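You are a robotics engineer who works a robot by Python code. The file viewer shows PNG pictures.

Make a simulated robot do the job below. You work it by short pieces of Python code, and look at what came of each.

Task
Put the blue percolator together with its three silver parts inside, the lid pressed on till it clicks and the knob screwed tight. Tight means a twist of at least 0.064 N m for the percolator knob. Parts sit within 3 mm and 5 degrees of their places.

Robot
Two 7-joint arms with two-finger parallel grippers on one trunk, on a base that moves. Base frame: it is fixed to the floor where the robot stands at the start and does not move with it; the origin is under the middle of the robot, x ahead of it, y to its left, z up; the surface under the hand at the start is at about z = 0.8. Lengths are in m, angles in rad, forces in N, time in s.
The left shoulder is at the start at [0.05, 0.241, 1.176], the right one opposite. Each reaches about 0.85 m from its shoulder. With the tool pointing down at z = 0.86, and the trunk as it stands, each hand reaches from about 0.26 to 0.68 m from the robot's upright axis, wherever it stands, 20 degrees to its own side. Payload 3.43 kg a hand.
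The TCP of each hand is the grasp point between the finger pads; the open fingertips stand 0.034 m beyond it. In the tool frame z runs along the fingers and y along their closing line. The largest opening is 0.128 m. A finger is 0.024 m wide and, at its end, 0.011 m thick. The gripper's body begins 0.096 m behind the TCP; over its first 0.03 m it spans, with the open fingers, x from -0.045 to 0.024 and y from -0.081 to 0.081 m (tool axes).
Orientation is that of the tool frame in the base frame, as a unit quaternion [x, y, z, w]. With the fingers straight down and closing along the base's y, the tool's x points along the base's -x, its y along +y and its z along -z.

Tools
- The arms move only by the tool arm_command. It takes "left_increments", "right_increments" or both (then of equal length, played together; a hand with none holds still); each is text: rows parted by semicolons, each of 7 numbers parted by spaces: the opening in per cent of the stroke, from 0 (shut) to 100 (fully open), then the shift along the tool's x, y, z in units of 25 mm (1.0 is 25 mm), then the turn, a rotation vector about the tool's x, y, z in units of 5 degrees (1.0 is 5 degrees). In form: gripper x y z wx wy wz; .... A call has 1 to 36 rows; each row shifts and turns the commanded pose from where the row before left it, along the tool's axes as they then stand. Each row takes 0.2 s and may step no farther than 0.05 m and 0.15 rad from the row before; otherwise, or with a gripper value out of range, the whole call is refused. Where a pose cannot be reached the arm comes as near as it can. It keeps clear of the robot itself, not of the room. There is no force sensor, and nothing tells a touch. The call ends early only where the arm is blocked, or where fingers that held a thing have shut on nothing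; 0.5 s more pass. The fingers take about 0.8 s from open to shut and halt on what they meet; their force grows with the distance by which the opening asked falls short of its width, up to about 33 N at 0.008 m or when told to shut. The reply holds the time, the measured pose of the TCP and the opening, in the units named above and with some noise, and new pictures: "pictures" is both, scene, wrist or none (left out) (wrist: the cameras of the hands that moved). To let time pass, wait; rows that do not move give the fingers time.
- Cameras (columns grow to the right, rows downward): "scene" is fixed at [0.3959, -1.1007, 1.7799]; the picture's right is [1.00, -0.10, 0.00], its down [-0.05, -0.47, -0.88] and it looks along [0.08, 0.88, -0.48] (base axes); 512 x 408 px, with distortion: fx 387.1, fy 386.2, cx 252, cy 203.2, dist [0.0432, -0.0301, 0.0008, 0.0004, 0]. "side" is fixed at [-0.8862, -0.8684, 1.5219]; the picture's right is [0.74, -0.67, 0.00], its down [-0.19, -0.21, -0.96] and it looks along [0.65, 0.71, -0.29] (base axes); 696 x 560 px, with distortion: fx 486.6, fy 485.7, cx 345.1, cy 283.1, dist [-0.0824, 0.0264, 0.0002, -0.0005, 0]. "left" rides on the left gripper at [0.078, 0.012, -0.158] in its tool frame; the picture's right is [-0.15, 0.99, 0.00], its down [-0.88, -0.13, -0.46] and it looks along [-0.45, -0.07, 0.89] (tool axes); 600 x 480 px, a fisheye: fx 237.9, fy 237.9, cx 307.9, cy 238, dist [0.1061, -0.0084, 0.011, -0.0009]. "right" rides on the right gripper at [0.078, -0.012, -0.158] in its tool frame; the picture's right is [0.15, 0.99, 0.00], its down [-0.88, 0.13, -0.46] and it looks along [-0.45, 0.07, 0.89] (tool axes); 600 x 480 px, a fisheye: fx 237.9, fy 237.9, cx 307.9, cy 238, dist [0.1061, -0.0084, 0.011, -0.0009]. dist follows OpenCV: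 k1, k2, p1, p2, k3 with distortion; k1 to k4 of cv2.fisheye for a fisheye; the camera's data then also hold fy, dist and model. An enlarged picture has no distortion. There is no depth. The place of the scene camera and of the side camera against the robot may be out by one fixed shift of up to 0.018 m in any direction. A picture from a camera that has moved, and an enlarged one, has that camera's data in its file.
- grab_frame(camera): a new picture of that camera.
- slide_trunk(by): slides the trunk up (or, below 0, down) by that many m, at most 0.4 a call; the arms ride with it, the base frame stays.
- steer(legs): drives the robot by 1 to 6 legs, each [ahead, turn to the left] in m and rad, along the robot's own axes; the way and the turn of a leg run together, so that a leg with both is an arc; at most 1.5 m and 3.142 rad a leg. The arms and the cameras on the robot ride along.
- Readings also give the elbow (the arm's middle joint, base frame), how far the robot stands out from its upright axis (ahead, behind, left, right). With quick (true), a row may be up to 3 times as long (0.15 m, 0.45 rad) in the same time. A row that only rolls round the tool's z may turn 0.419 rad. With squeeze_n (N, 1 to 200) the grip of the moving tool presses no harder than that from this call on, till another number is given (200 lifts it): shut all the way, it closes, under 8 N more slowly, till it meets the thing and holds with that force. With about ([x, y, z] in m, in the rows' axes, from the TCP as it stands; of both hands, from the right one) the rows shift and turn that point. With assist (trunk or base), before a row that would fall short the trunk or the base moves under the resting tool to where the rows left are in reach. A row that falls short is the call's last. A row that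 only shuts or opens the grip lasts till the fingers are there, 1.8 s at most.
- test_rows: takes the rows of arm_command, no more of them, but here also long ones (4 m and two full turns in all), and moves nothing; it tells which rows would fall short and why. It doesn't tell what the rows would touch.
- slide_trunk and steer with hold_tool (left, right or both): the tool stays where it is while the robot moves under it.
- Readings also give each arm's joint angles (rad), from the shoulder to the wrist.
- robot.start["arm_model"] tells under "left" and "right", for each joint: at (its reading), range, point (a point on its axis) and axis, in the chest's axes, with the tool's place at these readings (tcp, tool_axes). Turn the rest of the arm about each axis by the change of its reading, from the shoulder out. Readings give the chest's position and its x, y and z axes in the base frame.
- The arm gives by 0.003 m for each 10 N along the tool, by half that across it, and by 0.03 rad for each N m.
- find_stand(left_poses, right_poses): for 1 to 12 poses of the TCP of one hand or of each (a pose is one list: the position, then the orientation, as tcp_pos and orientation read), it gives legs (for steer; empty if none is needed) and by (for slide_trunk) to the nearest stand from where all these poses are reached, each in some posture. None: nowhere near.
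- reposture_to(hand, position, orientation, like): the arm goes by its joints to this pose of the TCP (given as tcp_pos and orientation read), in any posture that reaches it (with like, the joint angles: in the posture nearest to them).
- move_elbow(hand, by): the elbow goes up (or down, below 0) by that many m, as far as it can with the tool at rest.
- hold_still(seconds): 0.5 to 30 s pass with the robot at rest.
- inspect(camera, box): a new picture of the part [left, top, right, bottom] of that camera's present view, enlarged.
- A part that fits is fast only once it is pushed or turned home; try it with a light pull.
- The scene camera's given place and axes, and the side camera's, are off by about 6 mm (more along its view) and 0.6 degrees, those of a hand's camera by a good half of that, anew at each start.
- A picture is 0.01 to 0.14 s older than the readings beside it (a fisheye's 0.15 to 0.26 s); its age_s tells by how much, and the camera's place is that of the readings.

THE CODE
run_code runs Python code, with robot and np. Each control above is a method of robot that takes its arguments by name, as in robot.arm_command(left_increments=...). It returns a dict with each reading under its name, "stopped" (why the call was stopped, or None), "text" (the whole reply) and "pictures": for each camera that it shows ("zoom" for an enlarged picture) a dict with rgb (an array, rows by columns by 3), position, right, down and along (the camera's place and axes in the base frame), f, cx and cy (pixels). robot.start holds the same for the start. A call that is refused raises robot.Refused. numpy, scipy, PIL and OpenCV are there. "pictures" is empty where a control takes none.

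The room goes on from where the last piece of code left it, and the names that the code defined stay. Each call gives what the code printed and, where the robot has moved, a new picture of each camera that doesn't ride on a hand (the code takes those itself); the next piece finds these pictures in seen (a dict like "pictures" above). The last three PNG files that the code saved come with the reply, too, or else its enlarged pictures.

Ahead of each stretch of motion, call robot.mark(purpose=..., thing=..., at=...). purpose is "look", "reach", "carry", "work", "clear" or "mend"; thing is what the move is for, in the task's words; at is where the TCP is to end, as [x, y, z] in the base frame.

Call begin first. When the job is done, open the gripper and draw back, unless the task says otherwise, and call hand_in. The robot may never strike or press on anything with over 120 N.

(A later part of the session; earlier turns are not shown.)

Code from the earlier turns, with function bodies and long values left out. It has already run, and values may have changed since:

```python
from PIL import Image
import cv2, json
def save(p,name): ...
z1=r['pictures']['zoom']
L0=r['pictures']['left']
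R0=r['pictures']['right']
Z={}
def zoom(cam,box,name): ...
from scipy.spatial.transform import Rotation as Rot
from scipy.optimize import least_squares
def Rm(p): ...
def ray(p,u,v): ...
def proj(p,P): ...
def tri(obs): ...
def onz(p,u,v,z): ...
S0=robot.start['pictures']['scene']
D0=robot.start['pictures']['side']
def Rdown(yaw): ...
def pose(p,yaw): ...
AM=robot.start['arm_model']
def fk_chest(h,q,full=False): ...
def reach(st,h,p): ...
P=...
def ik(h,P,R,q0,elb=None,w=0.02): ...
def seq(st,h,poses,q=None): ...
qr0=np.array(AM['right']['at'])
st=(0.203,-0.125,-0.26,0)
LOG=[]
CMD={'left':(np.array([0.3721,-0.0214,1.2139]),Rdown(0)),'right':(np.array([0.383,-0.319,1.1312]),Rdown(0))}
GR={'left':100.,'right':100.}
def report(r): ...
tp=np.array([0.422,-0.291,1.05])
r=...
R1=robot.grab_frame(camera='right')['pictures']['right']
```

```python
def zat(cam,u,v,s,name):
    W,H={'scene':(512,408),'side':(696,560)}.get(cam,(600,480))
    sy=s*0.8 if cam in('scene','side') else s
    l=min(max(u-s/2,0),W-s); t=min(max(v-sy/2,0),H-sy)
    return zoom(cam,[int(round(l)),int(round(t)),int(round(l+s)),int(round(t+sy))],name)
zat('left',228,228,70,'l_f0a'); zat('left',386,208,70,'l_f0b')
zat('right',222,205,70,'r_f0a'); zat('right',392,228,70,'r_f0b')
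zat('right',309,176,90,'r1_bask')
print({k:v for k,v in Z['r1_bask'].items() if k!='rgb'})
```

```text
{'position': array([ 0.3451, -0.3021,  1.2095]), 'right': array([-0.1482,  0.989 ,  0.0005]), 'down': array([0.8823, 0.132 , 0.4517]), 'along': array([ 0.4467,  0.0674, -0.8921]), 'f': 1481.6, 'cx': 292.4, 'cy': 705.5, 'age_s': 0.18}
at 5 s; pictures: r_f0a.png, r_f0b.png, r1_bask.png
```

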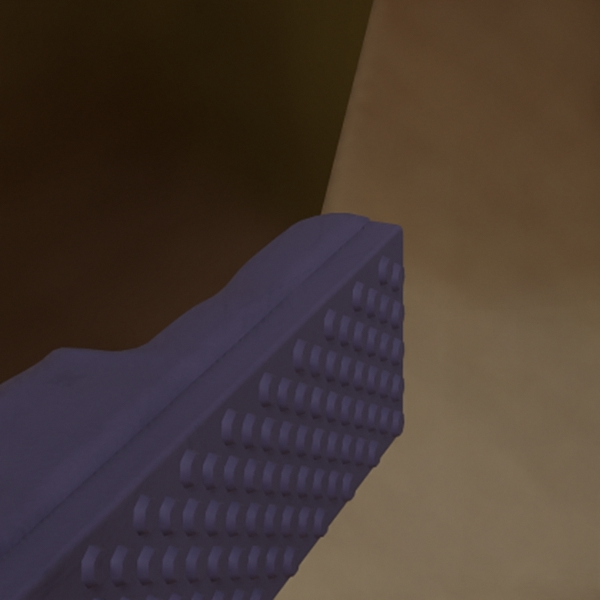

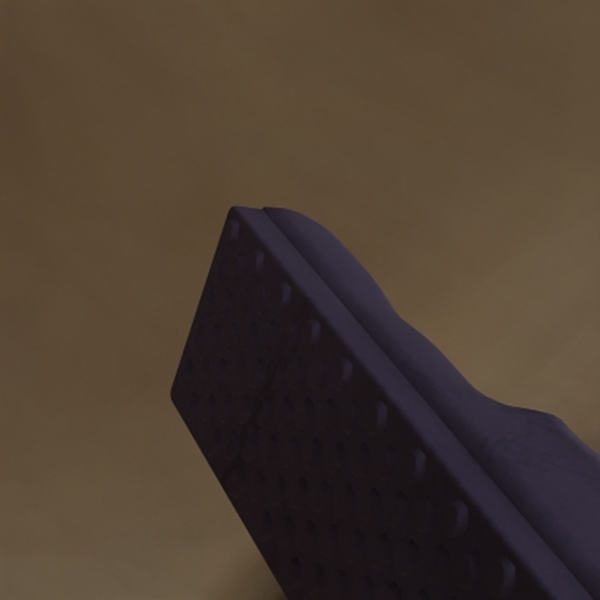

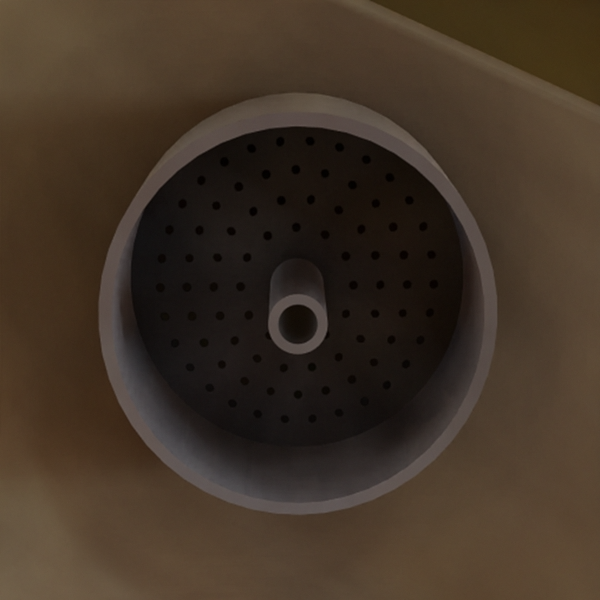

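View /workdir/runs/start0/l_f0a.png

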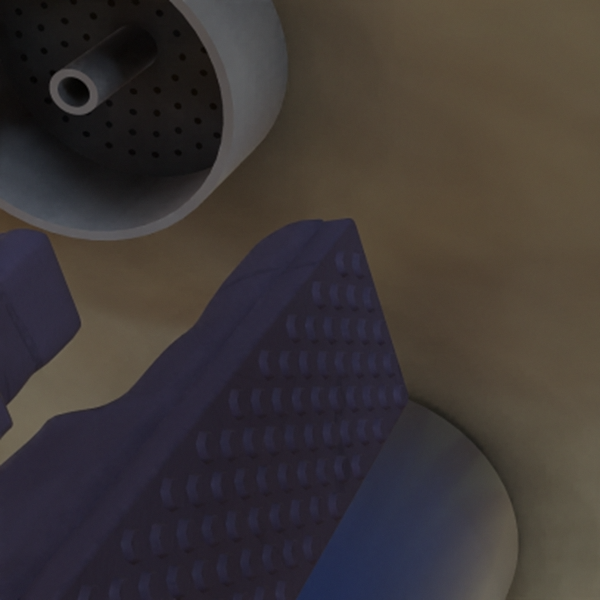

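View /workdir/runs/start0/l_f0b.png

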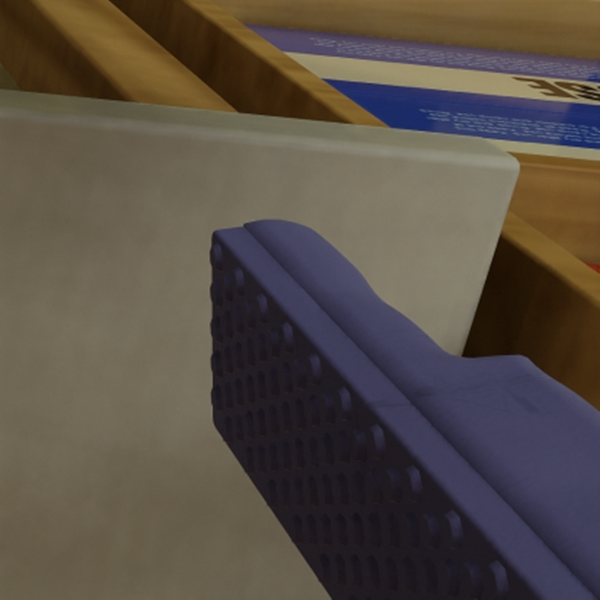

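```python
from scipy.ndimage import map_coordinates, gaussian_filter
# nominal mounts (tool frame)
def mk_mount(s):
    pos=np.array([0.078,0.012*s,-0.158]); M=np.array([[-0.1475*s,0.9891,0],[-0.8807,-0.1313*s,-0.4551],[-0.4501,-0.0671*s,0.8904]]).T
    return pos,Rot.from_matrix(M)
MOUNT={'left':mk_mount(1),'right':mk_mount(-1)}
PAR={}; PRI={}   # values, priors (mean,sigma)
def addp(n,v,s):
    PAR[n]=np.atleast_1d(np.array(v,float)).copy(); PRI[n]=(PAR[n].copy(),np.ones_like(PAR[n])*np.array(s,float))
for h in ['left','right']: addp('m_'+h,np.zeros(6),[0.003]*3+[0.006]*3)
for c in ['scene','side']: addp('m_'+c,np.zeros(6),[0.01]*3+[0.01]*3)
VIEW={}
def addview(vid,h,pic,rd,cmd):
    mp,mR=MOUNT[h]; R1_=Rot.from_matrix(Rm(pic))*mR.inv(); R2_=Rot.from_quat(rd[h+'_orientation'])
    Rn=Rot.concatenate([R1_,R2_,cmd[1]]).mean([1,1,0.3])
    p1=np.array(pic['position'])-Rn.apply(mp); p2=np.array(rd[h+'_tcp_pos'])
    pn=(0.6*p1+p2+1.0*cmd[0])/2.6
    VIEW[vid]=(h,pn,Rn); addp('v_'+vid,np.zeros(6),[0.0006]*3+[0.0015]*3)
VIEW['scene']=('scene',np.array(S0['position']),Rot.from_matrix(Rm(S0)))
VIEW['side']=('side',np.array(D0['position']),Rot.from_matrix(Rm(D0)))
def rv(v): return cv2.Rodrigues(np.array(v,float))[0]
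def toolpose(vid,Q=None):
    Q=Q or PAR; h,p,R=VIEW[vid]; d=Q['v_'+vid]; return p+d[:3], rv(d[3:])@R.as_matrix()
def mountpose(h,Q=None):
    Q=Q or PAR; m=Q['m_'+h]; return MOUNT[h][0]+m[:3], rv(m[3:])@MOUNT[h][1].as_matrix()
def campose(vid,Q=None):
    Q=Q or PAR; h,p,R=VIEW[vid]
    if h in('scene','side'):
        m=Q['m_'+h]; return p+m[:3], rv(m[3:])@R.as_matrix()
    tp,tR=toolpose(vid,Q); mp,mR=mountpose(h,Q); return tp+tR@mp, tR@mR
def cal(vid,pic):
    o,R=campose(vid); p=dict(pic); p.update(position=o,right=R[:,0],down=R[:,1],along=R[:,2]); return p
# bodies: origin xyz + tilt xy ; optionally in a hand's tool frame
BODY={}
def addbody(n,xyz,s,tilt=1e-5,hand=None,table=False):
    BODY[n]=dict(hand=hand,table=table); addp('b_'+n,list(xyz)+[0,0],list(np.ones(3)*np.array(s))+[tilt]*2)
FLIP=np.diag([-1.,1,-1])
def bodypose(n,vid=None,Q=None):
    Q=Q or PAR; b=Q['b_'+n]; p=b[:3].copy(); R=rv([b[3],b[4],0])
    if BODY[n]['table']: p[2]+=Q['tz'][0]
    if BODY[n]['hand']:
        tp,tR=toolpose(vid,Q); return tp+tR@p, tR@R@FLIP
    return p,R
addp('tz',0.8,0.01)
OBS=[]; PTS=[]
def ndirs(pic,uv):
    uv=np.atleast_2d(uv); d=np.c_[(uv[:,0]-pic['cx'])/pic['f'],(uv[:,1]-pic['cy'])/pic['f'],np.ones(len(uv))]; return d/np.linalg.norm(d,axis=1)[:,None]
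def circ_pts(body,circ,ang,hv=None):
    p,R=bodypose(body,hv); r,z=PAR['c_'+circ]
    return p+np.c_[r*np.cos(ang),r*np.sin(ang),np.full(len(ang),z)]@R.T
def circ_res(o,Q):
    co,cR=campose(o['vid'],Q); p,R=bodypose(o['body'],o['hv'],Q); r,z=Q['c_'+o['circ']]
    oo=R.T@(co-p); d=o['d']@(R.T@cR).T
    X=oo+d*((z-oo[2])/d[:,2])[:,None]; ph=np.arctan2(X[:,1],X[:,0])
    C=np.c_[r*np.cos(ph),r*np.sin(ph),np.full(len(ph),z)]; T=np.c_[-np.sin(ph),np.cos(ph),0*ph]
    n=np.cross(C-oo,T); n/=np.linalg.norm(n,axis=1)[:,None]
    return (n*d).sum(1)*o['f']
def pt_res(o,Q):
    co,cR=campose(o['vid'],Q); c=cR.T@(o['X'](Q)-co); d=o['d'][0]
    return (c[:2]/c[2]-d[:2]/d[2])*o['f']
def deps(o):
    s={'m_'+VIEW[o['vid']][0],'v_'+o['vid']}
    if 'circ' in o: s|={'b_'+o['body'],'c_'+o['circ'],'tz','v_'+str(o['hv'])}
    else: s|=set(o['deps'])
    return s
def ores(o,Q):
    if 'circ' in o:
        e=circ_res(o,Q)/o['sig']; e=np.sign(e)*np.sqrt(2*1.5**2*np.log1p(0.5*(e/1.5)**2)); return e*np.sqrt(min(1,12/len(e)))
    return pt_res(o,Q)/o['sig']
def solve(free=None,it=8):
    names=[n for n in PAR if free is None or n in free]; idx={}; k=0
    for n in names: idx[n]=slice(k,k+len(PAR[n])); k+=len(PAR[n])
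    sig=np.concatenate([PRI[n][1] for n in names]); mu=np.concatenate([PRI[n][0] for n in names])
    obs=[o for o in OBS+PTS if deps(o)&set(names)]
    for _ in range(it):
        x=np.concatenate([PAR[n] for n in names]); H=np.eye(k); g=(x-mu)/sig
        for o in obs:
            fn=circ_res if 'circ' in o else pt_res
            e=fn(o,PAR)/o['sig']; w=np.ones(len(e))
            if 'circ' in o:
                sc=max(1.5,1.5*np.median(np.abs(e))); w=min(1,12/len(e))/(1+0.5*(e/sc)**2)
            cols=[];J=[]
            for n in deps(o)&set(names):
                for j in range(len(PAR[n])):
                    if PRI[n][1][j]<2e-5: continue
                    PAR[n][j]+=1e-6; J.append((fn(o,PAR)/o['sig']-e)/1e-6*PRI[n][1][j]); PAR[n][j]-=1e-6; cols.append(idx[n].start+j)
            if not cols: continue
            J=np.array(J); H[np.ix_(cols,cols)]+=(J*w)@J.T; g[cols]+=(J*w)@e
        dx=-np.linalg.solve(H,g)*sig
        for n in names: PAR[n]+=dx[idx[n]]
        if np.abs(dx).max()<2e-6: break
    sd=np.sqrt(np.diag(np.linalg.inv(H)))*sig
    global SD; SD={n:sd[idx[n]] for n in names}
def edges(pic,uv,nrm,w,pol,thr=1.0):
    im=gaussian_filter(np.asarray(pic['rgb'],float),(0.8,0.8,0)); s=np.arange(-w-1,w+1.01,0.25); out=[]
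    for p,n in zip(uv,nrm):
        t=np.array([-n[1],n[0]]); P_=p+s[:,None]*n
        if P_.min()<2 or P_[:,0].max()>im.shape[1]-3 or P_[:,1].max()>im.shape[0]-3: continue
        pr=np.mean([[map_coordinates(im[:,:,c],[(P_+k*t)[:,1],(P_+k*t)[:,0]],order=1) for c in range(3)] for k in(-1,0,1)],0)
        g=(pr[:,4:]-pr[:,:-4]); ss=s[2:-2]
        if np.isscalar(pol): m=np.linalg.norm(g,axis=0)/1.73 if pol==0 else pol*g.mean(0)
        else: m=np.array(pol)@g
        i=np.argmax(m)
        if m[i]<thr or i<2 or i>len(m)-3: continue
        lo=max(0,i-4);hi=min(len(m),i+5); ww=np.clip(m[lo:hi]-0.6*m[i],0,None)
        out.append(p+n*(ww@ss[lo:hi])/ww.sum())
    return np.array(out)
def addcirc(vid,name,body,circ,w=5,pol=0,rng=None,pts=None,sig=0.6,hv=None,mask=None,thr=1.0,N=90):
    pic=Z[name]; hv=hv or (vid if BODY[body]['hand'] else None)
    if pts is None:
        ang=np.radians(np.concatenate([np.arange(a,b,360/N) for a,b in (rng or [(0,360)])])); c=cal(vid,pic)
        uv=proj(c,circ_pts(body,circ,ang,hv)); t=proj(c,circ_pts(body,circ,ang+1e-3,hv))-uv; t/=np.linalg.norm(t,axis=1)[:,None]
        n=np.c_[-t[:,1],t[:,0]]; cen=proj(c,circ_pts(body,circ,np.arange(0,6.28,0.1),hv)).mean(0); n*=np.sign(((uv-cen)*n).sum(1))[:,None]
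        if mask: k=np.array([mask(*p) for p in uv],bool); uv=uv[k]; n=n[k]
        pts=edges(pic,uv,n,w,pol,thr)
    pts=np.array(pts,float)
    OBS[:]=[o for o in OBS if (o['name'],o['body'],o['circ'])!=(name,body,circ)]
    if len(pts)<2: print('no edges',name,circ); return
    OBS.append(dict(vid=vid,name=name,body=body,circ=circ,uv=pts,d=ndirs(pic,pts),f=pic['f'],sig=sig,hv=hv))
def addpt(vid,name,uv,X,dp,sig=1.5,tag=''):
    PTS[:]=[o for o in PTS if (o['name'],o['tag'])!=(name,tag)]
    PTS.append(dict(vid=vid,name=name,uv=np.array([uv],float),d=ndirs(Z[name],np.array(uv,float)),f=Z[name]['f'],X=X,deps=dp,sig=sig,tag=tag))
def show(names,out,gain=1.3,extra=None):
    ims=[]
    for name in names:
        im=np.clip(np.asarray(Z[name]['rgb'],float)*gain,0,255).astype(np.uint8).copy()
        for o in OBS:
            if o['name']!=name: continue
            uv=proj(cal(o['vid'],Z[name]),circ_pts(o['body'],o['circ'],np.arange(0,6.3,0.05),o['hv']))
            for p in uv: cv2.circle(im,tuple(int(round(x)) for x in p),0,(0,255,0),-1)
            for p in o['uv']: cv2.circle(im,tuple(int(round(x)) for x in p),1,(255,0,0),-1)
        ims.append(im)
    H=max(i.shape[0] for i in ims); Image.fromarray(np.hstack([np.pad(i,((0,H-i.shape[0]),(0,0),(0,0))) for i in ims])).save(out)
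def stats(flt=None):
    for o in OBS:
        if flt and not any(f in o['name'] for f in flt): continue
        e=circ_res(o,PAR); print(o['name'],o['body'],o['circ'],len(e),'mean %.2f mad %.2f'%(np.median(e),np.median(np.abs(e))))
    for o in PTS:
        if flt and not any(f in o['name'] for f in flt): continue
        print(o['name'],o['tag'],np.round(pt_res(o,PAR),1))
def pp(*ns):
    for n in ns: print(n,np.round(PAR[n]*1e3,2),'+-',np.round(SD.get(n,0*PAR[n])*1e3,2))
C0={'left':(np.array([0.3721,-0.0214,1.2139]),Rdown(0)),'right':(np.array([0.383,-0.319,1.1312]),Rdown(0))}
addview('L0','left',L0,robot.start,C0['left']); addview('R0','right',R0,robot.start,C0['right']); addview('R1','right',R1,LOG[-1][1],CMD['right'])
addp('fing',[0.012,0.0005,0.034],[0.0005,0.0005,0.0005])
def fingpt(vid,name,uv,sx,sy,op,sig=2.0):
    def X(Q):
        p,R=toolpose(vid,Q); f=Q['fing']; return p+R@np.array([sx*f[0],sy*(op/2+f[1]),f[2]])
    addpt(vid,name,uv,X,['fing'],sig,tag='f%d%d'%(sx,sy))
for vid,name,a,b,sy in [('R1','r_f0a',(403,226),(403,433),-1),('R1','r_f0b',(231,206),(170,398),1),('L0','l_f0a',(355,219),(408,400),-1),('L0','l_f0b',(213,231),(213,423),1)]:
    fingpt(vid,name,a,1,sy,0.128); fingpt(vid,name,b,-1,sy,0.128)
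addbody('bask',[0.422,-0.291,0],[0.01,0.01,1e-5],table=True)
addp('c_b_out',[0.047,0.054],0.005); addp('c_b_tube',[0.0068,0.054],0.005); addp('c_b_hole',[0.0045,0.054],0.005); addp('c_b_bot',[0.047,0.0],[0.005,1e-5])
def axpt(vid,name,uv,body,circ,sig=1.5,hv=None):
    hv=hv or (vid if BODY[body]['hand'] else None)
    def X(Q):
        p,R=bodypose(body,hv,Q); return p+R[:,2]*Q['c_'+circ][1]
    addpt(vid,name,uv,X,['b_'+body,'c_'+circ,'tz','v_'+str(hv)],sig,tag=body+circ)
BV=[('scene','s_bask',(192,207)),('side','d_pot',(174,407)),('R0','r_bask',(239.5,313.5)),('L0','l_bask',(272,297.5)),('R1','r1_bask',(298,324))]
for vid,name,uv in BV: axpt(vid,name,uv,'bask','b_tube')
addbody('lid',[0.6,-0.03,0],[0.01,0.01,1e-5],table=True); addp('c_l_hole',[0.012,0.029],0.005); addp('c_l_out',[0.061,0.012],0.005)
for vid,name,uv in [('scene','s_lid',(186.5,101)),('side','d_stem',(221.5,390.5)),('L0','l_lid',(250,261))]: axpt(vid,name,uv,'lid','l_hole')
addbody('stem',[0.785,-0.028,0],[0.02,0.02,1e-5],table=True); addp('c_s_top',[0.0037,0.171],0.01); addp('c_s_col',[0.012,0.087],0.01); addp('c_s_base',[0.05,0.002],[0.005,0.001])
for vid,name,uv,c in [('scene','s_stem',(233.5,42),'s_top'),('side','d_stem',(413,64),'s_top'),('scene','s_stem',(219,158),'s_col'),('side','d_stem',(399,208),'s_col')]: axpt(vid,name,uv,'stem',c)
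solve(); stats(); pp('m_left','m_right','m_scene','m_side','fing','tz','b_bask','c_b_tube','b_lid','b_stem')
PAR['c_b_out'][1]=PAR['c_b_hole'][1]=PAR['c_b_tube'][1]
for vid,name,uv in BV:
    addcirc(vid,name,'bask','b_out',w=5,pol=[0.5,0,-1]); addcirc(vid,name,'bask','b_hole',w=3,pol=1,N=40)
show(['s_bask','d_pot'],'o1.png'); show(['r_bask','l_bask','r1_bask'],'o2.png')
```

```text
r_f0a f1-1 [0.2 1.7]
r_f0a f-1-1 [-0.  -1.6]
r_f0b f11 [0.2 0.4]
r_f0b f-11 [-0.4 -0.5]
l_f0a f1-1 [-1.8 -0.4]
l_f0a f-1-1 [1.9 0.5]
l_f0b f11 [-0.8 -1.2]
l_f0b f-11 [0.7 1.3]
s_bask baskb_tube [0.1 0. ]
d_pot baskb_tube [-0.3 -0.2]
r_bask baskb_tube [ 0.  -0.2]
l_bask baskb_tube [-0.1 -0. ]
r1_bask baskb_tube [-0.1  0.1]
s_lid lidl_hole [-0.1  0.3]
d_stem lidl_hole [ 0.1 -0.1]
l_lid lidl_hole [ 0.2 -0.1]
s_stem stems_top [ 0.1 -0.1]
d_stem stems_top [0.4 0.1]
s_stem stems_col [-0.1 -0.3]
d_stem stems_col [-0.3  0.2]
m_left [ 2.12  1.4  -3.84 -1.67  0.92 -5.84] +- [0.87 1.   1.29 4.06 3.55 2.18]
m_right [-3.81  0.5   6.63  0.84  1.03 -0.3 ] +- [0.97 1.06 1.25 4.49 4.55 2.27]
m_scene [-1.29 -0.71  1.05  0.15 -2.8   6.06] +- [6.61 6.37 7.94 5.37 5.56 5.47]
m_side [ 2.44  6.1   0.13  4.43  5.89 -3.2 ] +- [8.81 6.67 8.03 5.63 5.2  4.16]
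fing [11.78  0.82 33.92] +- [0.11 0.4  0.49]
tz [797.02] +- [4.91]
b_bask [ 425.27 -289.28    0.      0.      0.  ] +- [1.34 0.96 0.01 0.01 0.01]
c_b_tube [ 6.8  50.69] +- [5.   3.23]
b_lid [599.5  -28.34   0.     0.     0.  ] +- [2.76 1.74 0.01 0.01 0.01]
b_stem [780.57 -25.79   0.     0.     0.  ] +- [4.05 2.79 0.01 0.01 0.01]
at 5 s; pictures: o1.png, o2.png
```

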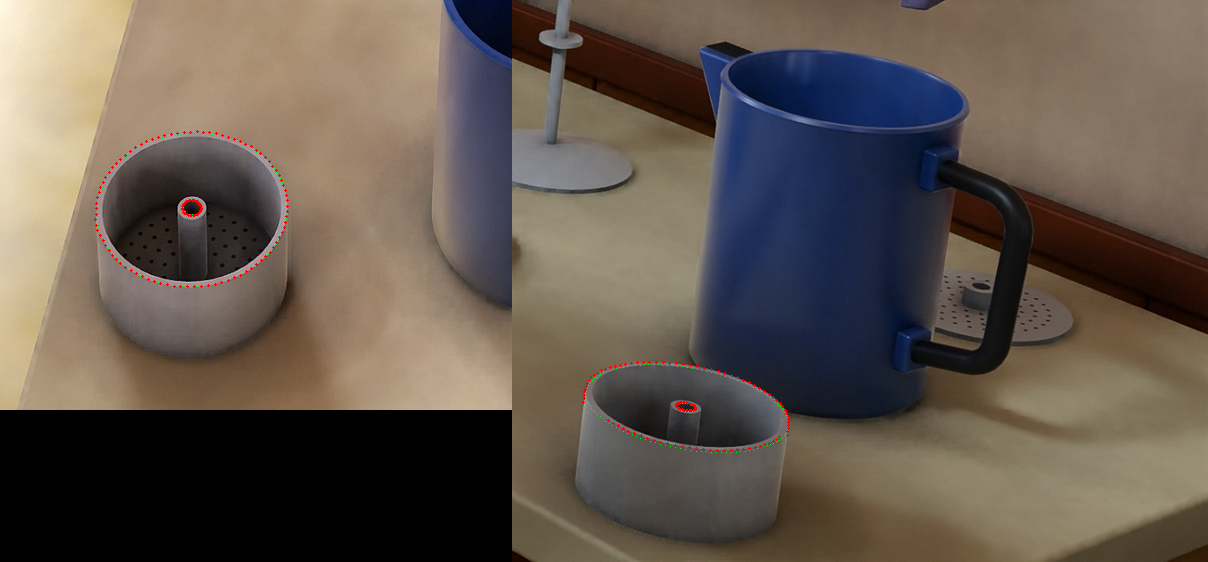

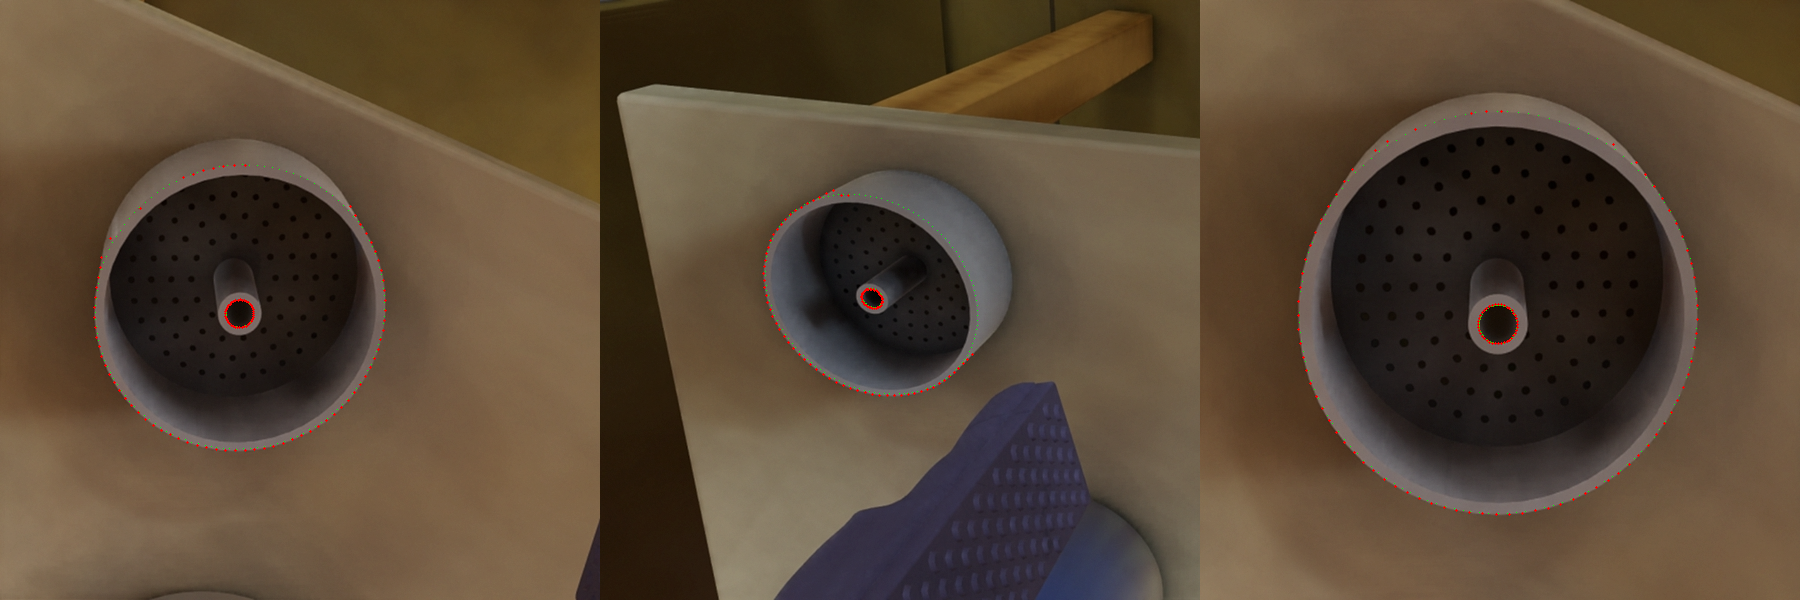

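```python
solve()
addp('c_b_in',[PAR['c_b_out'][0]-0.003,PAR['c_b_out'][1]],0.005)
for vid,name,uv in BV:
    addcirc(vid,name,'bask','b_in',w=3,pol=1,thr=2); addcirc(vid,name,'bask','b_tube',w=3,pol=-1,N=40,thr=2)
addcirc('scene','s_bask','bask','b_bot',w=7,pol=[1,0,-0.5],rng=[(200,340)])
addcirc('side','d_pot','bask','b_bot',w=8,pol=[1,0,-0.5],rng=[(130,270)])
addcirc('L0','l_bask','bask','b_bot',w=5,pol=[1,0,-1],rng=[(50,180)])
addcirc('R0','r_bask','bask','b_bot',w=5,pol=[0.5,0,-1],rng=[(130,250)])
zat('scene',299,332,105,'s_pot'); zat('side',492,342,70,'d_lid'); zat('side',517,312,80,'d_stem2')
addbody('pot',[0.608,-0.274,0],[0.01,0.01,1e-5],table=True); addp('c_p_out',[0.061,0.165],0.01); addp('c_p_in',[0.057,0.166],0.01); addp('c_p_bot',[0.06,0.001],[0.005,0.001])
addbody('spr',[0.755,-0.305,0],[0.01,0.01,1e-5],table=True); addp('c_r_out',[0.047,0.002],[0.003,0.001]); addp('c_r_hub',[0.009,0.015],0.005); addp('c_r_hole',[0.0045,0.015],0.005)
axpt('scene','s_knob',(220.5,277),'spr','r_hole'); axpt('side','d_pot',(469,286),'spr','r_hole')
addcirc('scene','s_lid','pot','p_out',pts=[(171,215),(422,243),(290,137),(303,321)],sig=2)
addcirc('side','d_pot','pot','p_out',pts=[(208,77),(458,104),(290,49),(370,133)],sig=2)
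addcirc('scene','s_knob','spr','r_out',pts=[(123,278),(316,312),(200,217),(240,374)],sig=2)
addcirc('scene','s_stem','stem','s_base',pts=[(122,258),(291,278),(190,209),(220,323)],sig=2)
addcirc('side','d_stem','stem','s_base',pts=[(291,336),(480,358),(355,313),(415,381)],sig=2)
addcirc('L0','l_lid','stem','s_base',pts=[(203,505),(378,500),(295,435)],sig=2)
addcirc('L0','l_lid','lid','l_out',pts=[(128,240),(369,238),(252,130),(247,346)],sig=2)
addcirc('side','d_stem','lid','l_out',pts=[(99,414),(340,441),(245,474)],sig=2)
addcirc('scene','s_lid','lid','l_out',pts=[(84,120),(180,56),(165,196)],sig=2)
solve()
PAR['c_p_in'][1]=PAR['c_p_out'][1]+0.001; PAR['c_r_hub'][1]=PAR['c_r_hole'][1]
for k in range(2):
    addcirc('scene','s_lid','pot','p_out',w=4,pol=[1,0,-0.3],rng=[(-10,60)])
    addcirc('side','d_pot','pot','p_out',w=4,pol=[1,0,-0.3],rng=[(-60,70)])
    addcirc('scene','s_lid','pot','p_in',w=4,pol=1,rng=[(170,350)])
    addcirc('side','d_pot','pot','p_in',w=4,pol=1,rng=[(110,290)])
    addcirc('scene','s_knob','spr','r_out',w=3,pol=[0,0,-1]); addcirc('scene','s_knob','spr','r_hole',w=3,pol=1,N=30)
    addcirc('side','d_pot','spr','r_out',w=3,pol=[0,0,-1],mask=lambda u,v:u>520 or 432<u<468)
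    addcirc('scene','s_stem','stem','s_base',w=3,pol=[0,0,-1]); addcirc('side','d_stem','stem','s_base',w=3,pol=[0,0,-1]); addcirc('L0','l_lid','stem','s_base',w=3,pol=[0,0,-1],mask=lambda u,v:v<512)
    addcirc('L0','l_lid','lid','l_out',w=4,pol=[1,0,-0.5]); addcirc('scene','s_lid','lid','l_out',w=4,pol=[1,0,-0.5],rng=[(10,240)]); addcirc('side','d_stem','lid','l_out',w=4,pol=[0.3,0,-1],rng=[(110,310)])
    addcirc('scene','s_pot','pot','p_bot',w=6,pol=[1,0,-1],rng=[(200,235),(265,330)]); addcirc('side','d_pot','pot','p_bot',w=6,pol=[1,0,-1],rng=[(200,270)])
    solve()
stats(); pp(*[n for n in PAR if n[:2] in('b_','c_','m_','tz')])
show(['s_pot','s_lid','d_pot'],'o1.png'); show(['d_stem','l_lid','s_knob'],'o2.png'); show(['d_lid','d_stem2'],'o3.png',gain=1.8)
```

```text
s_bask bask b_out 90 mean -0.13 mad 0.14
s_bask bask b_hole 40 mean -0.02 mad 0.03
d_pot bask b_out 83 mean -0.10 mad 0.13
d_pot bask b_hole 40 mean -0.19 mad 0.19
r_bask bask b_out 72 mean 0.08 mad 0.12
r_bask bask b_hole 40 mean 0.01 mad 0.04
l_bask bask b_out 60 mean -0.01 mad 0.06
l_bask bask b_hole 40 mean -0.08 mad 0.08
r1_bask bask b_out 77 mean -0.11 mad 0.17
r1_bask bask b_hole 40 mean 0.10 mad 0.10
s_bask bask b_in 90 mean -0.06 mad 0.07
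s_bask bask b_tube 40 mean -0.05 mad 0.07
d_pot bask b_in 88 mean -0.12 mad 0.14
d_pot bask b_tube 40 mean 0.04 mad 0.09
r_bask bask b_in 83 mean 0.14 mad 0.16
r_bask bask b_tube 40 mean -0.01 mad 0.04
l_bask bask b_in 84 mean -0.00 mad 0.05
l_bask bask b_tube 40 mean 0.01 mad 0.04
r1_bask bask b_in 75 mean -0.02 mad 0.12
r1_bask bask b_tube 38 mean -0.04 mad 0.05
s_bask bask b_bot 34 mean 0.39 mad 0.46
d_pot bask b_bot 35 mean -0.20 mad 0.27
l_bask bask b_bot 33 mean -0.06 mad 0.10
r_bask bask b_bot 30 mean -0.02 mad 0.07
s_lid pot p_out 18 mean 0.14 mad 0.17
d_pot pot p_out 32 mean -0.07 mad 0.57
s_lid pot p_in 44 mean 0.16 mad 0.18
d_pot pot p_in 45 mean -0.16 mad 0.28
s_knob spr r_out 90 mean -0.03 mad 0.06
s_knob spr r_hole 30 mean 0.00 mad 0.02
d_pot spr r_out 37 mean 0.04 mad 0.08
s_stem stem s_base 88 mean 0.20 mad 0.30
d_stem stem s_base 88 mean -0.26 mad 0.41
l_lid stem s_base 47 mean 0.08 mad 0.14
l_lid lid l_out 90 mean -0.19 mad 0.26
s_lid lid l_out 58 mean 0.40 mad 0.49
d_stem lid l_out 50 mean 0.09 mad 2.14
s_pot pot p_bot 24 mean -0.10 mad 0.48
d_pot pot p_bot 18 mean 0.02 mad 0.24
r_f0a f1-1 [0.2 1.7]
r_f0a f-1-1 [-0.2 -1.5]
r_f0b f11 [0.4 0.3]
r_f0b f-11 [-0.1 -0.4]
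l_f0a f1-1 [-1.5 -0.7]
l_f0a f-1-1 [1.9 0.3]
l_f0b f11 [-1.1 -1. ]
l_f0b f-11 [0.6 1.4]
s_bask baskb_tube [-0.6  0.6]
d_pot baskb_tube [-0.7 -0.8]
r_bask baskb_tube [-0.2 -0.1]
l_bask baskb_tube [-0.3  0.9]
r1_bask baskb_tube [-0.5 -0.2]
s_lid lidl_hole [-0.4 -0.8]
d_stem lidl_hole [-1.3  0.4]
l_lid lidl_hole [0.1 0. ]
s_stem stems_top [-0.  -0.7]
d_stem stems_top [0.4 0.6]
s_stem stems_col [-0.5 -1. ]
d_stem stems_col [-0.8  0.6]
s_knob sprr_hole [0.2 0.2]
d_pot sprr_hole [-0.3 -0.2]
m_left [ 1.54  1.35 -4.22 -1.84  4.24 -6.19] +- [0.65 0.56 1.25 2.19 2.19 1.69]
m_right [-4.33  0.53  6.44  0.99  3.85 -0.19] +- [0.68 0.59 1.19 2.41 2.66 1.88]
m_scene [-3.54  8.13  2.98 -6.43 -3.17  3.93] +- [2.45 2.61 2.49 1.25 1.2  2.27]
m_side [ 2.44  9.18  2.61  0.66  6.74 -3.86] +- [3.82 3.3  2.4  1.23 1.08 2.1 ]
tz [797.95] +- [1.76]
b_bask [ 424.67 -289.54    0.      0.      0.  ] +- [0.79 0.57 0.01 0.01 0.01]
c_b_out [47.15 50.36] +- [0.14 0.24]
c_b_tube [ 7.08 49.38] +- [0.04 0.23]
c_b_hole [ 4.59 49.4 ] +- [0.03 0.23]
c_b_bot [47.27  0.  ] +- [0.17 0.01]
b_lid [599.31 -28.1    0.     0.     0.  ] +- [1.16 0.87 0.01 0.01 0.01]
c_l_hole [12.  27.4] +- [5.   0.75]
c_l_out [62.06  8.31] +- [0.19 0.42]
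b_stem [779.67 -26.36   0.     0.     0.  ] +- [1.61 1.09 0.01 0.01 0.01]
c_s_top [  3.7  170.19] +- [10.    0.94]
c_s_col [12.   84.87] +- [10.    0.89]
c_s_base [51.1   1.66] +- [0.17 0.55]
c_b_in [43.99 50.39] +- [0.13 0.24]
b_pot [ 608.4  -271.95    0.      0.      0.  ] +- [1.1  0.75 0.01 0.01 0.01]
c_p_out [ 59.85 164.59] +- [0.3  0.57]
c_p_in [ 57.17 165.55] +- [0.22 0.55]
c_p_bot [58.19  0.81] +- [0.39 0.35]
b_spr [ 757.17 -304.55    0.      0.      0.  ] +- [1.43 0.97 0.01 0.01 0.01]
c_r_out [48.14  2.47] +- [0.17 0.44]
c_r_hub [ 9. 15.] +- [5. 5.]
c_r_hole [ 4.67 13.6 ] +- [0.11 0.51]
at 5 s; pictures: o1.png, o2.png, o3.png
```

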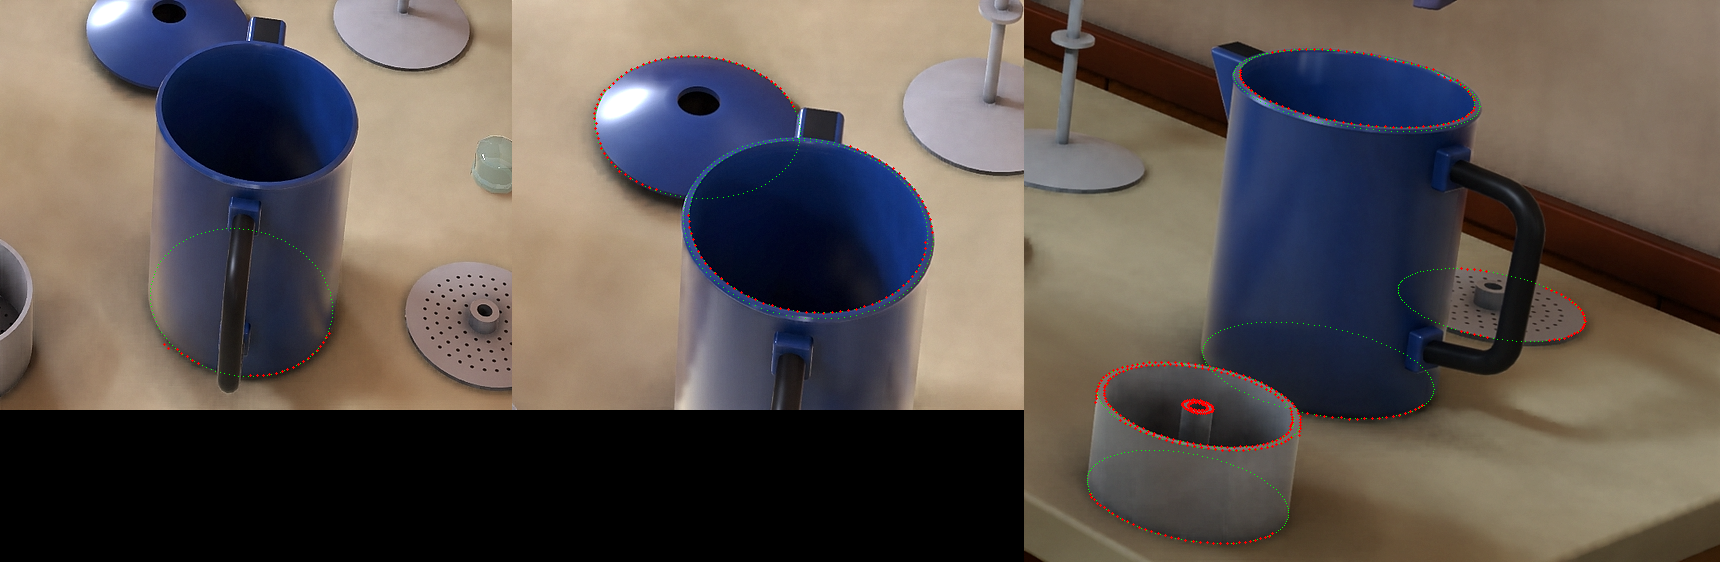

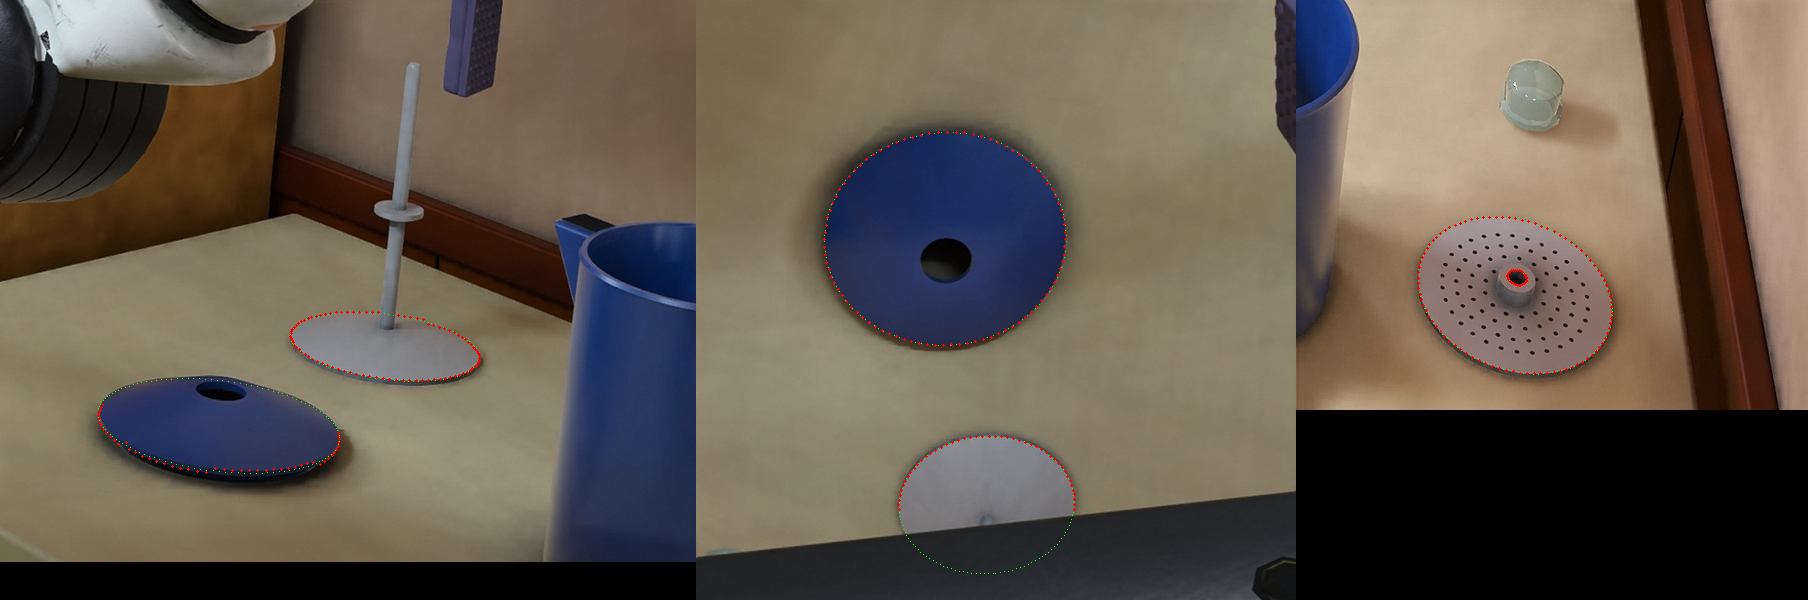

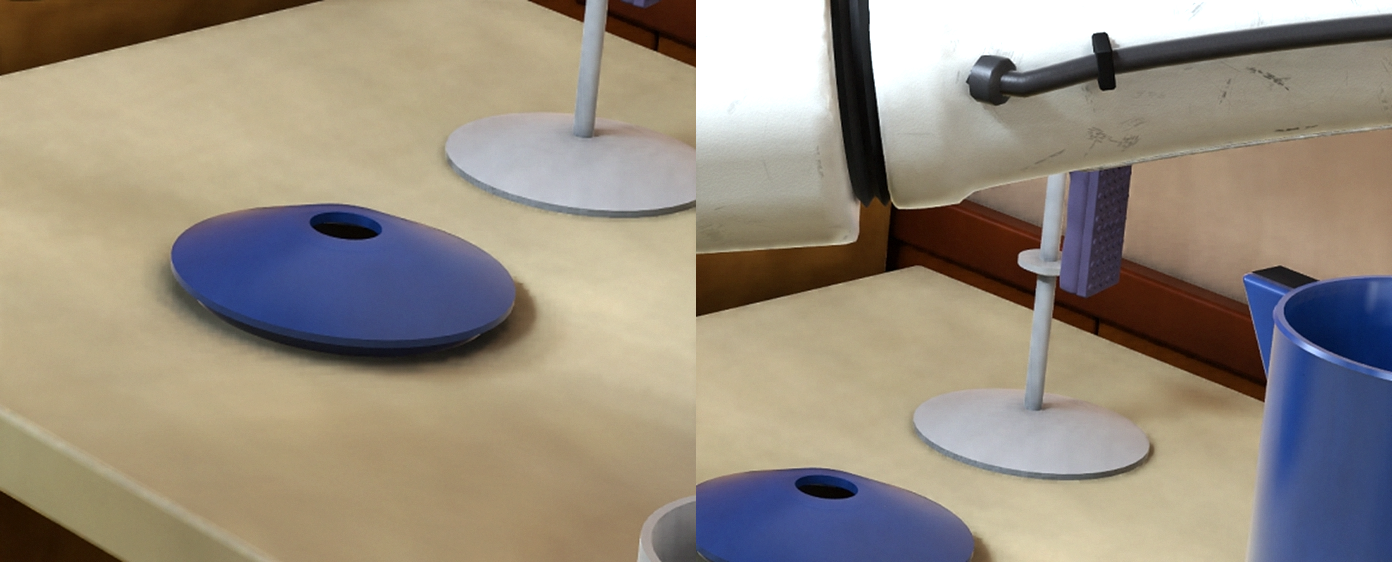

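```python
def dense(h,wps,blend=0.04):
    """wps: list of (pos, Rot or None). Returns dense positions, rotations, cumulative cost; corners are rounded."""
    Ps=[CMD[h][0]]+[np.array(w[0],float) for w in wps]; Rs=[CMD[h][1]]
    for w in wps: Rs.append(w[1] if w[1] is not None else Rs[-1])
    n=len(Ps)-1; L=[max(np.linalg.norm(Ps[i+1]-Ps[i]),1e-6) for i in range(n)]
    bl=np.ones(n+1)*blend if np.isscalar(blend) else np.r_[0,blend,0]
    def lin(s):
        i=min(int(s),n-1); return Ps[i]+(Ps[i+1]-Ps[i])*(s-i)
    def rot(s):
        i=min(int(s),n-1); return Rot.from_rotvec((Rs[i+1]*Rs[i].inv()).as_rotvec()*(s-i))*Rs[i]
    S=[];X=[];s0=0
    for i in range(1,n+1):
        if i<n:
            a=min(bl[i],0.5*L[i-1])/L[i-1]; b=min(bl[i],0.5*L[i])/L[i]
        else: a=b=0
        for s in np.linspace(s0,i-a,40): S.append(s);X.append(lin(s))
        if i<n:
            A,B,C=lin(i-a),Ps[i],lin(i+b)
            for t in np.linspace(0,1,22)[1:-1]:
                X.append((1-t)**2*A+2*t*(1-t)*B+t*t*C); S.append((1-t)**2*(i-a)+2*t*(1-t)*i+t*t*(i+b))
        s0=i+b
    return np.array(X),np.array(S),rot
def plan(h,wps,grip=None,step=0.04,rstep=0.125,n=None,blend=0.04,gspan=(0,0.7),ramp=2.0):
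    X,S,rot=dense(h,wps,blend); Rs=[rot(s) for s in S]
    dp=np.linalg.norm(np.diff(X,axis=0),axis=1)/step; dr=np.array([(Rs[i+1]*Rs[i].inv()).magnitude() for i in range(len(S)-1)])/rstep
    c=np.r_[0,np.cumsum(np.maximum(dp,dr)+1e-9)]; T=c[-1]
    N=max(n or 0,int(np.ceil(T+min(ramp,max(T,1.0)))))
    t=np.linspace(0,N,N*20+1); ra=min(ramp,N/2); v=np.minimum(1,np.minimum(t,N-t)/ra); u=np.r_[0,np.cumsum((v[1:]+v[:-1])/2)]; u=u/u[-1]*T
    out=[]; g0=GR[h]; g1=g0 if grip is None else grip
    for k in range(1,N+1):
        uk=u[k*20]; p=np.array([np.interp(uk,c,X[:,j]) for j in range(3)]); s=np.interp(uk,c,S)
        f=np.clip((k/N-gspan[0])/(gspan[1]-gspan[0]),0,1); out.append((p,rot(s),g0+(g1-g0)*f))
    return out
def rows(h,tr):
    p,R=CMD[h]; o=[]
    for q,Rq,g in tr:
        d=R.inv().apply(q-p)/0.025; w=(R.inv()*Rq).as_rotvec()/np.radians(5)
        o.append('%.2f '%g+' '.join('%.5f'%x for x in list(d)+list(w))); p,R=q,Rq
    return '; '.join(o)
def still(h,g=None,n=1,after=None):
    p,R,g0=after[-1] if after else (*CMD[h],GR[h]); return [(p,R,g0 if g is None else g)]*n
def run(left=None,right=None,test=False,**kw):
    T={h:t for h,t in (('left',left),('right',right)) if t}
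    N=max(len(t) for t in T.values()); T={h:t+[t[-1]]*(N-len(t)) for h,t in T.items()}
    args={h+'_increments':rows(h,t) for h,t in T.items()}
    tr=robot.test_rows(**args)
    if test or 'every row is in reach' not in tr['text']:
        print('TEST',N,'rows:',tr['text']); return None
    r=robot.arm_command(**args,**kw)
    for h,t in T.items(): CMD[h]=(t[-1][0],t[-1][1]); GR[h]=t[-1][2]
    report(r); return r
FR={}
def look(h,vid):
    p=robot.grab_frame(camera=h)['pictures'][h]; FR[vid]=p; save(p,vid+'.png'); addview(vid,h,p,LOG[-1][1],CMD[h]); return p
def zobj(vid,X,size,name):
    h=VIEW[vid][0]; full={'scene':S0,'side':D0}.get(vid) or FR[vid]; c=cal(vid,full); u,v=proj(c,X)[0]
    s=max(size/np.linalg.norm(np.array(X)-c['position'])*full['f'],{'scene':80,'side':100}.get(vid,70)); return zat(h,u,v,s,name)
robot.mark(purpose='reach',thing='silver basket',at=[0.4247,-0.2895,0.854])
r=run(right=plan('right',[([0.4247,-0.2895,0.897],Rdown(0))],grip=25))
look('right','R2'); zobj('R2',[0.4247,-0.2895,0.845],0.115,'r2_bask'); zobj('R2',[0.4247,-0.2895,0.855],0.06,'r2_tube')
```

```text
t 6.3 stopped None chest [0.0015, 0.0007, 1.1754] base [-0.0002, -0.0022, 0.004]
  left [ 0.372  -0.0216  1.2124] err mm [-0.1 -0.2 -1.5] rot mrad [ 0. -2.  0.] grip 0.128 q [2.211, 0.113, -1.482, 1.368, 2.18, -1.829, 1.367] elbow [0.3011, 0.2543, 1.3631]
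  right [ 0.4257 -0.2885  0.8954] err mm [ 1.   1.  -1.6] rot mrad [0. 2. 2.] grip 0.0324 q [1.684, 1.051, -1.847, 1.93, -1.581, 1.384, -2.272] elbow [0.2203, -0.5022, 1.1901]
at 7 s; pictures: scene, side, R2.png, r2_bask.png, r2_tube.png
```

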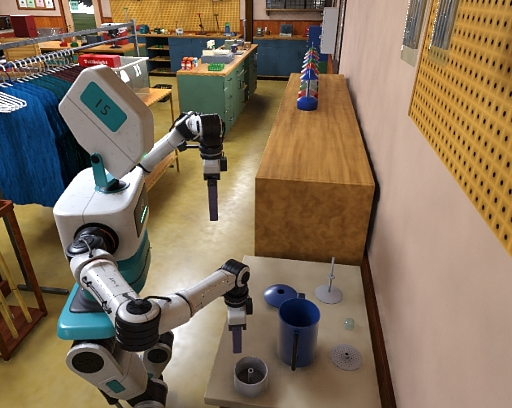

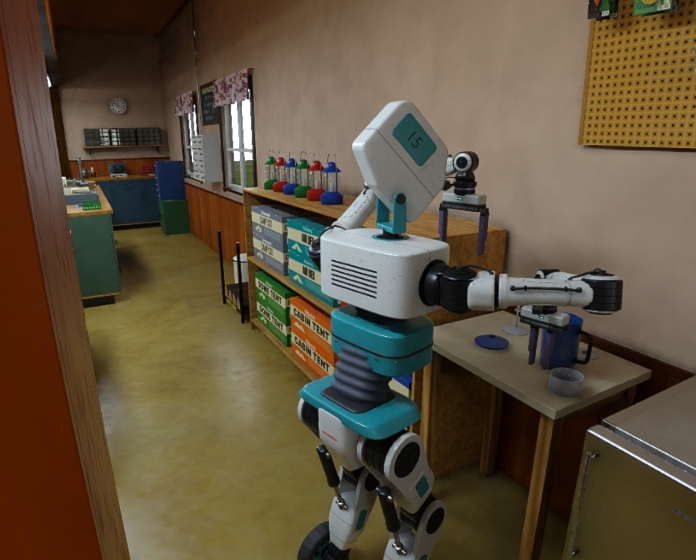

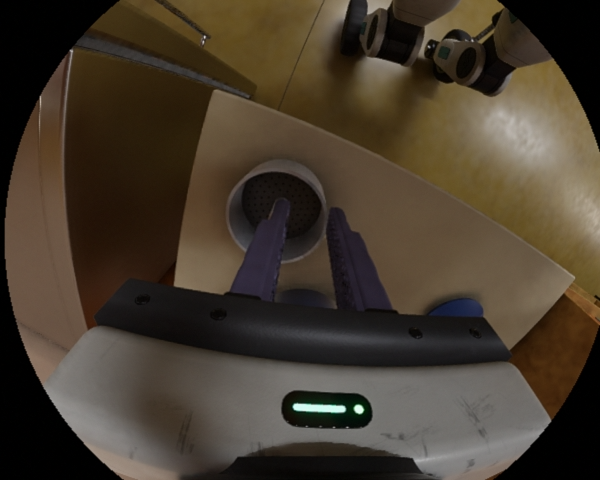

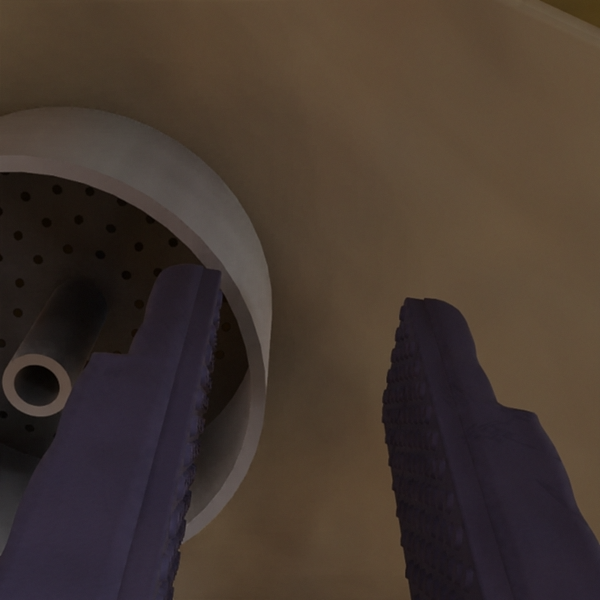

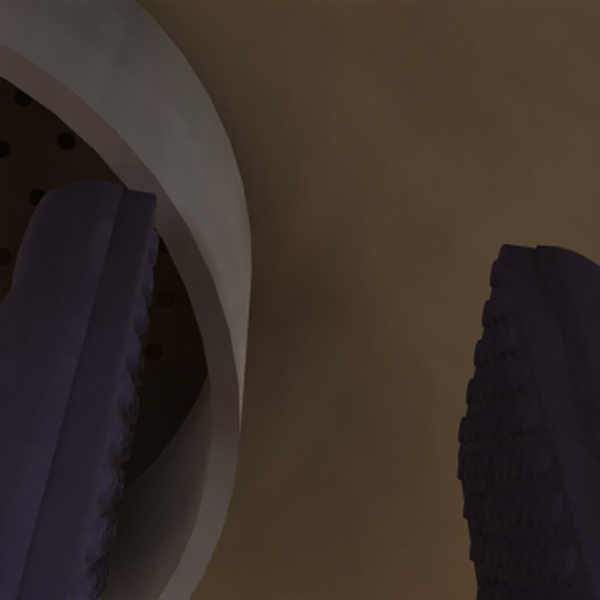

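```python
print(r['text'])
p=zoom('scene',[205,240,385,390],'s_all2')
d=np.abs(p['rgb'].astype(int)-z1['rgb'].astype(int)).max(2)
Image.fromarray(np.hstack([p['rgb'],np.repeat(np.clip(d*3,0,255)[:,:,None],3,2)]).astype(np.uint8)).save('diff.png')
zat('scene',251,376,85,'s_bask2'); zat('side',566,378,100,'d_bask2'); zat('right',277,212,125,'r2_bask')
show(['s_bask2','d_bask2','r2_bask'],'o1.png')
Image.open('diff.png').save('diff.png')
```

```text
t: 6.3
left_tcp_pos: [0.372, -0.0216, 1.2124]
left_orientation: [0.0, 1.0, 0.0, 0.001]
left_grip_width: 0.128
left_joint angles: [2.211, 0.113, -1.482, 1.368, 2.18, -1.829, 1.367]
left_elbow: [0.3011, 0.2543, 1.3631]
right_tcp_pos: [0.4257, -0.2885, 0.8954]
right_orientation: [-0.001, 1.0, 0.0, -0.001]
right_grip_width: 0.0324
right_joint angles: [1.684, 1.051, -1.847, 1.93, -1.581, 1.384, -2.272]
right_elbow: [0.2203, -0.5022, 1.1901]
right joints allow a turn about the tool's z of: [5.236, -0.698]
trunk travel left (down, up): [-0.347, 0.054]
robot x, y, heading: [-0.0002, -0.0022, 0.004]
stands out: [0.473, 0.28, 0.316, 0.568]
chest position: [0.0015, 0.0007, 1.1754]
chest axes: [[1.0, 0.0, 0.0], [0.0, 1.0, 0.0], [0.0, 0.0, 1.0]]
at 7 s; pictures: r2_bask.png, o1.png, diff.png
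```

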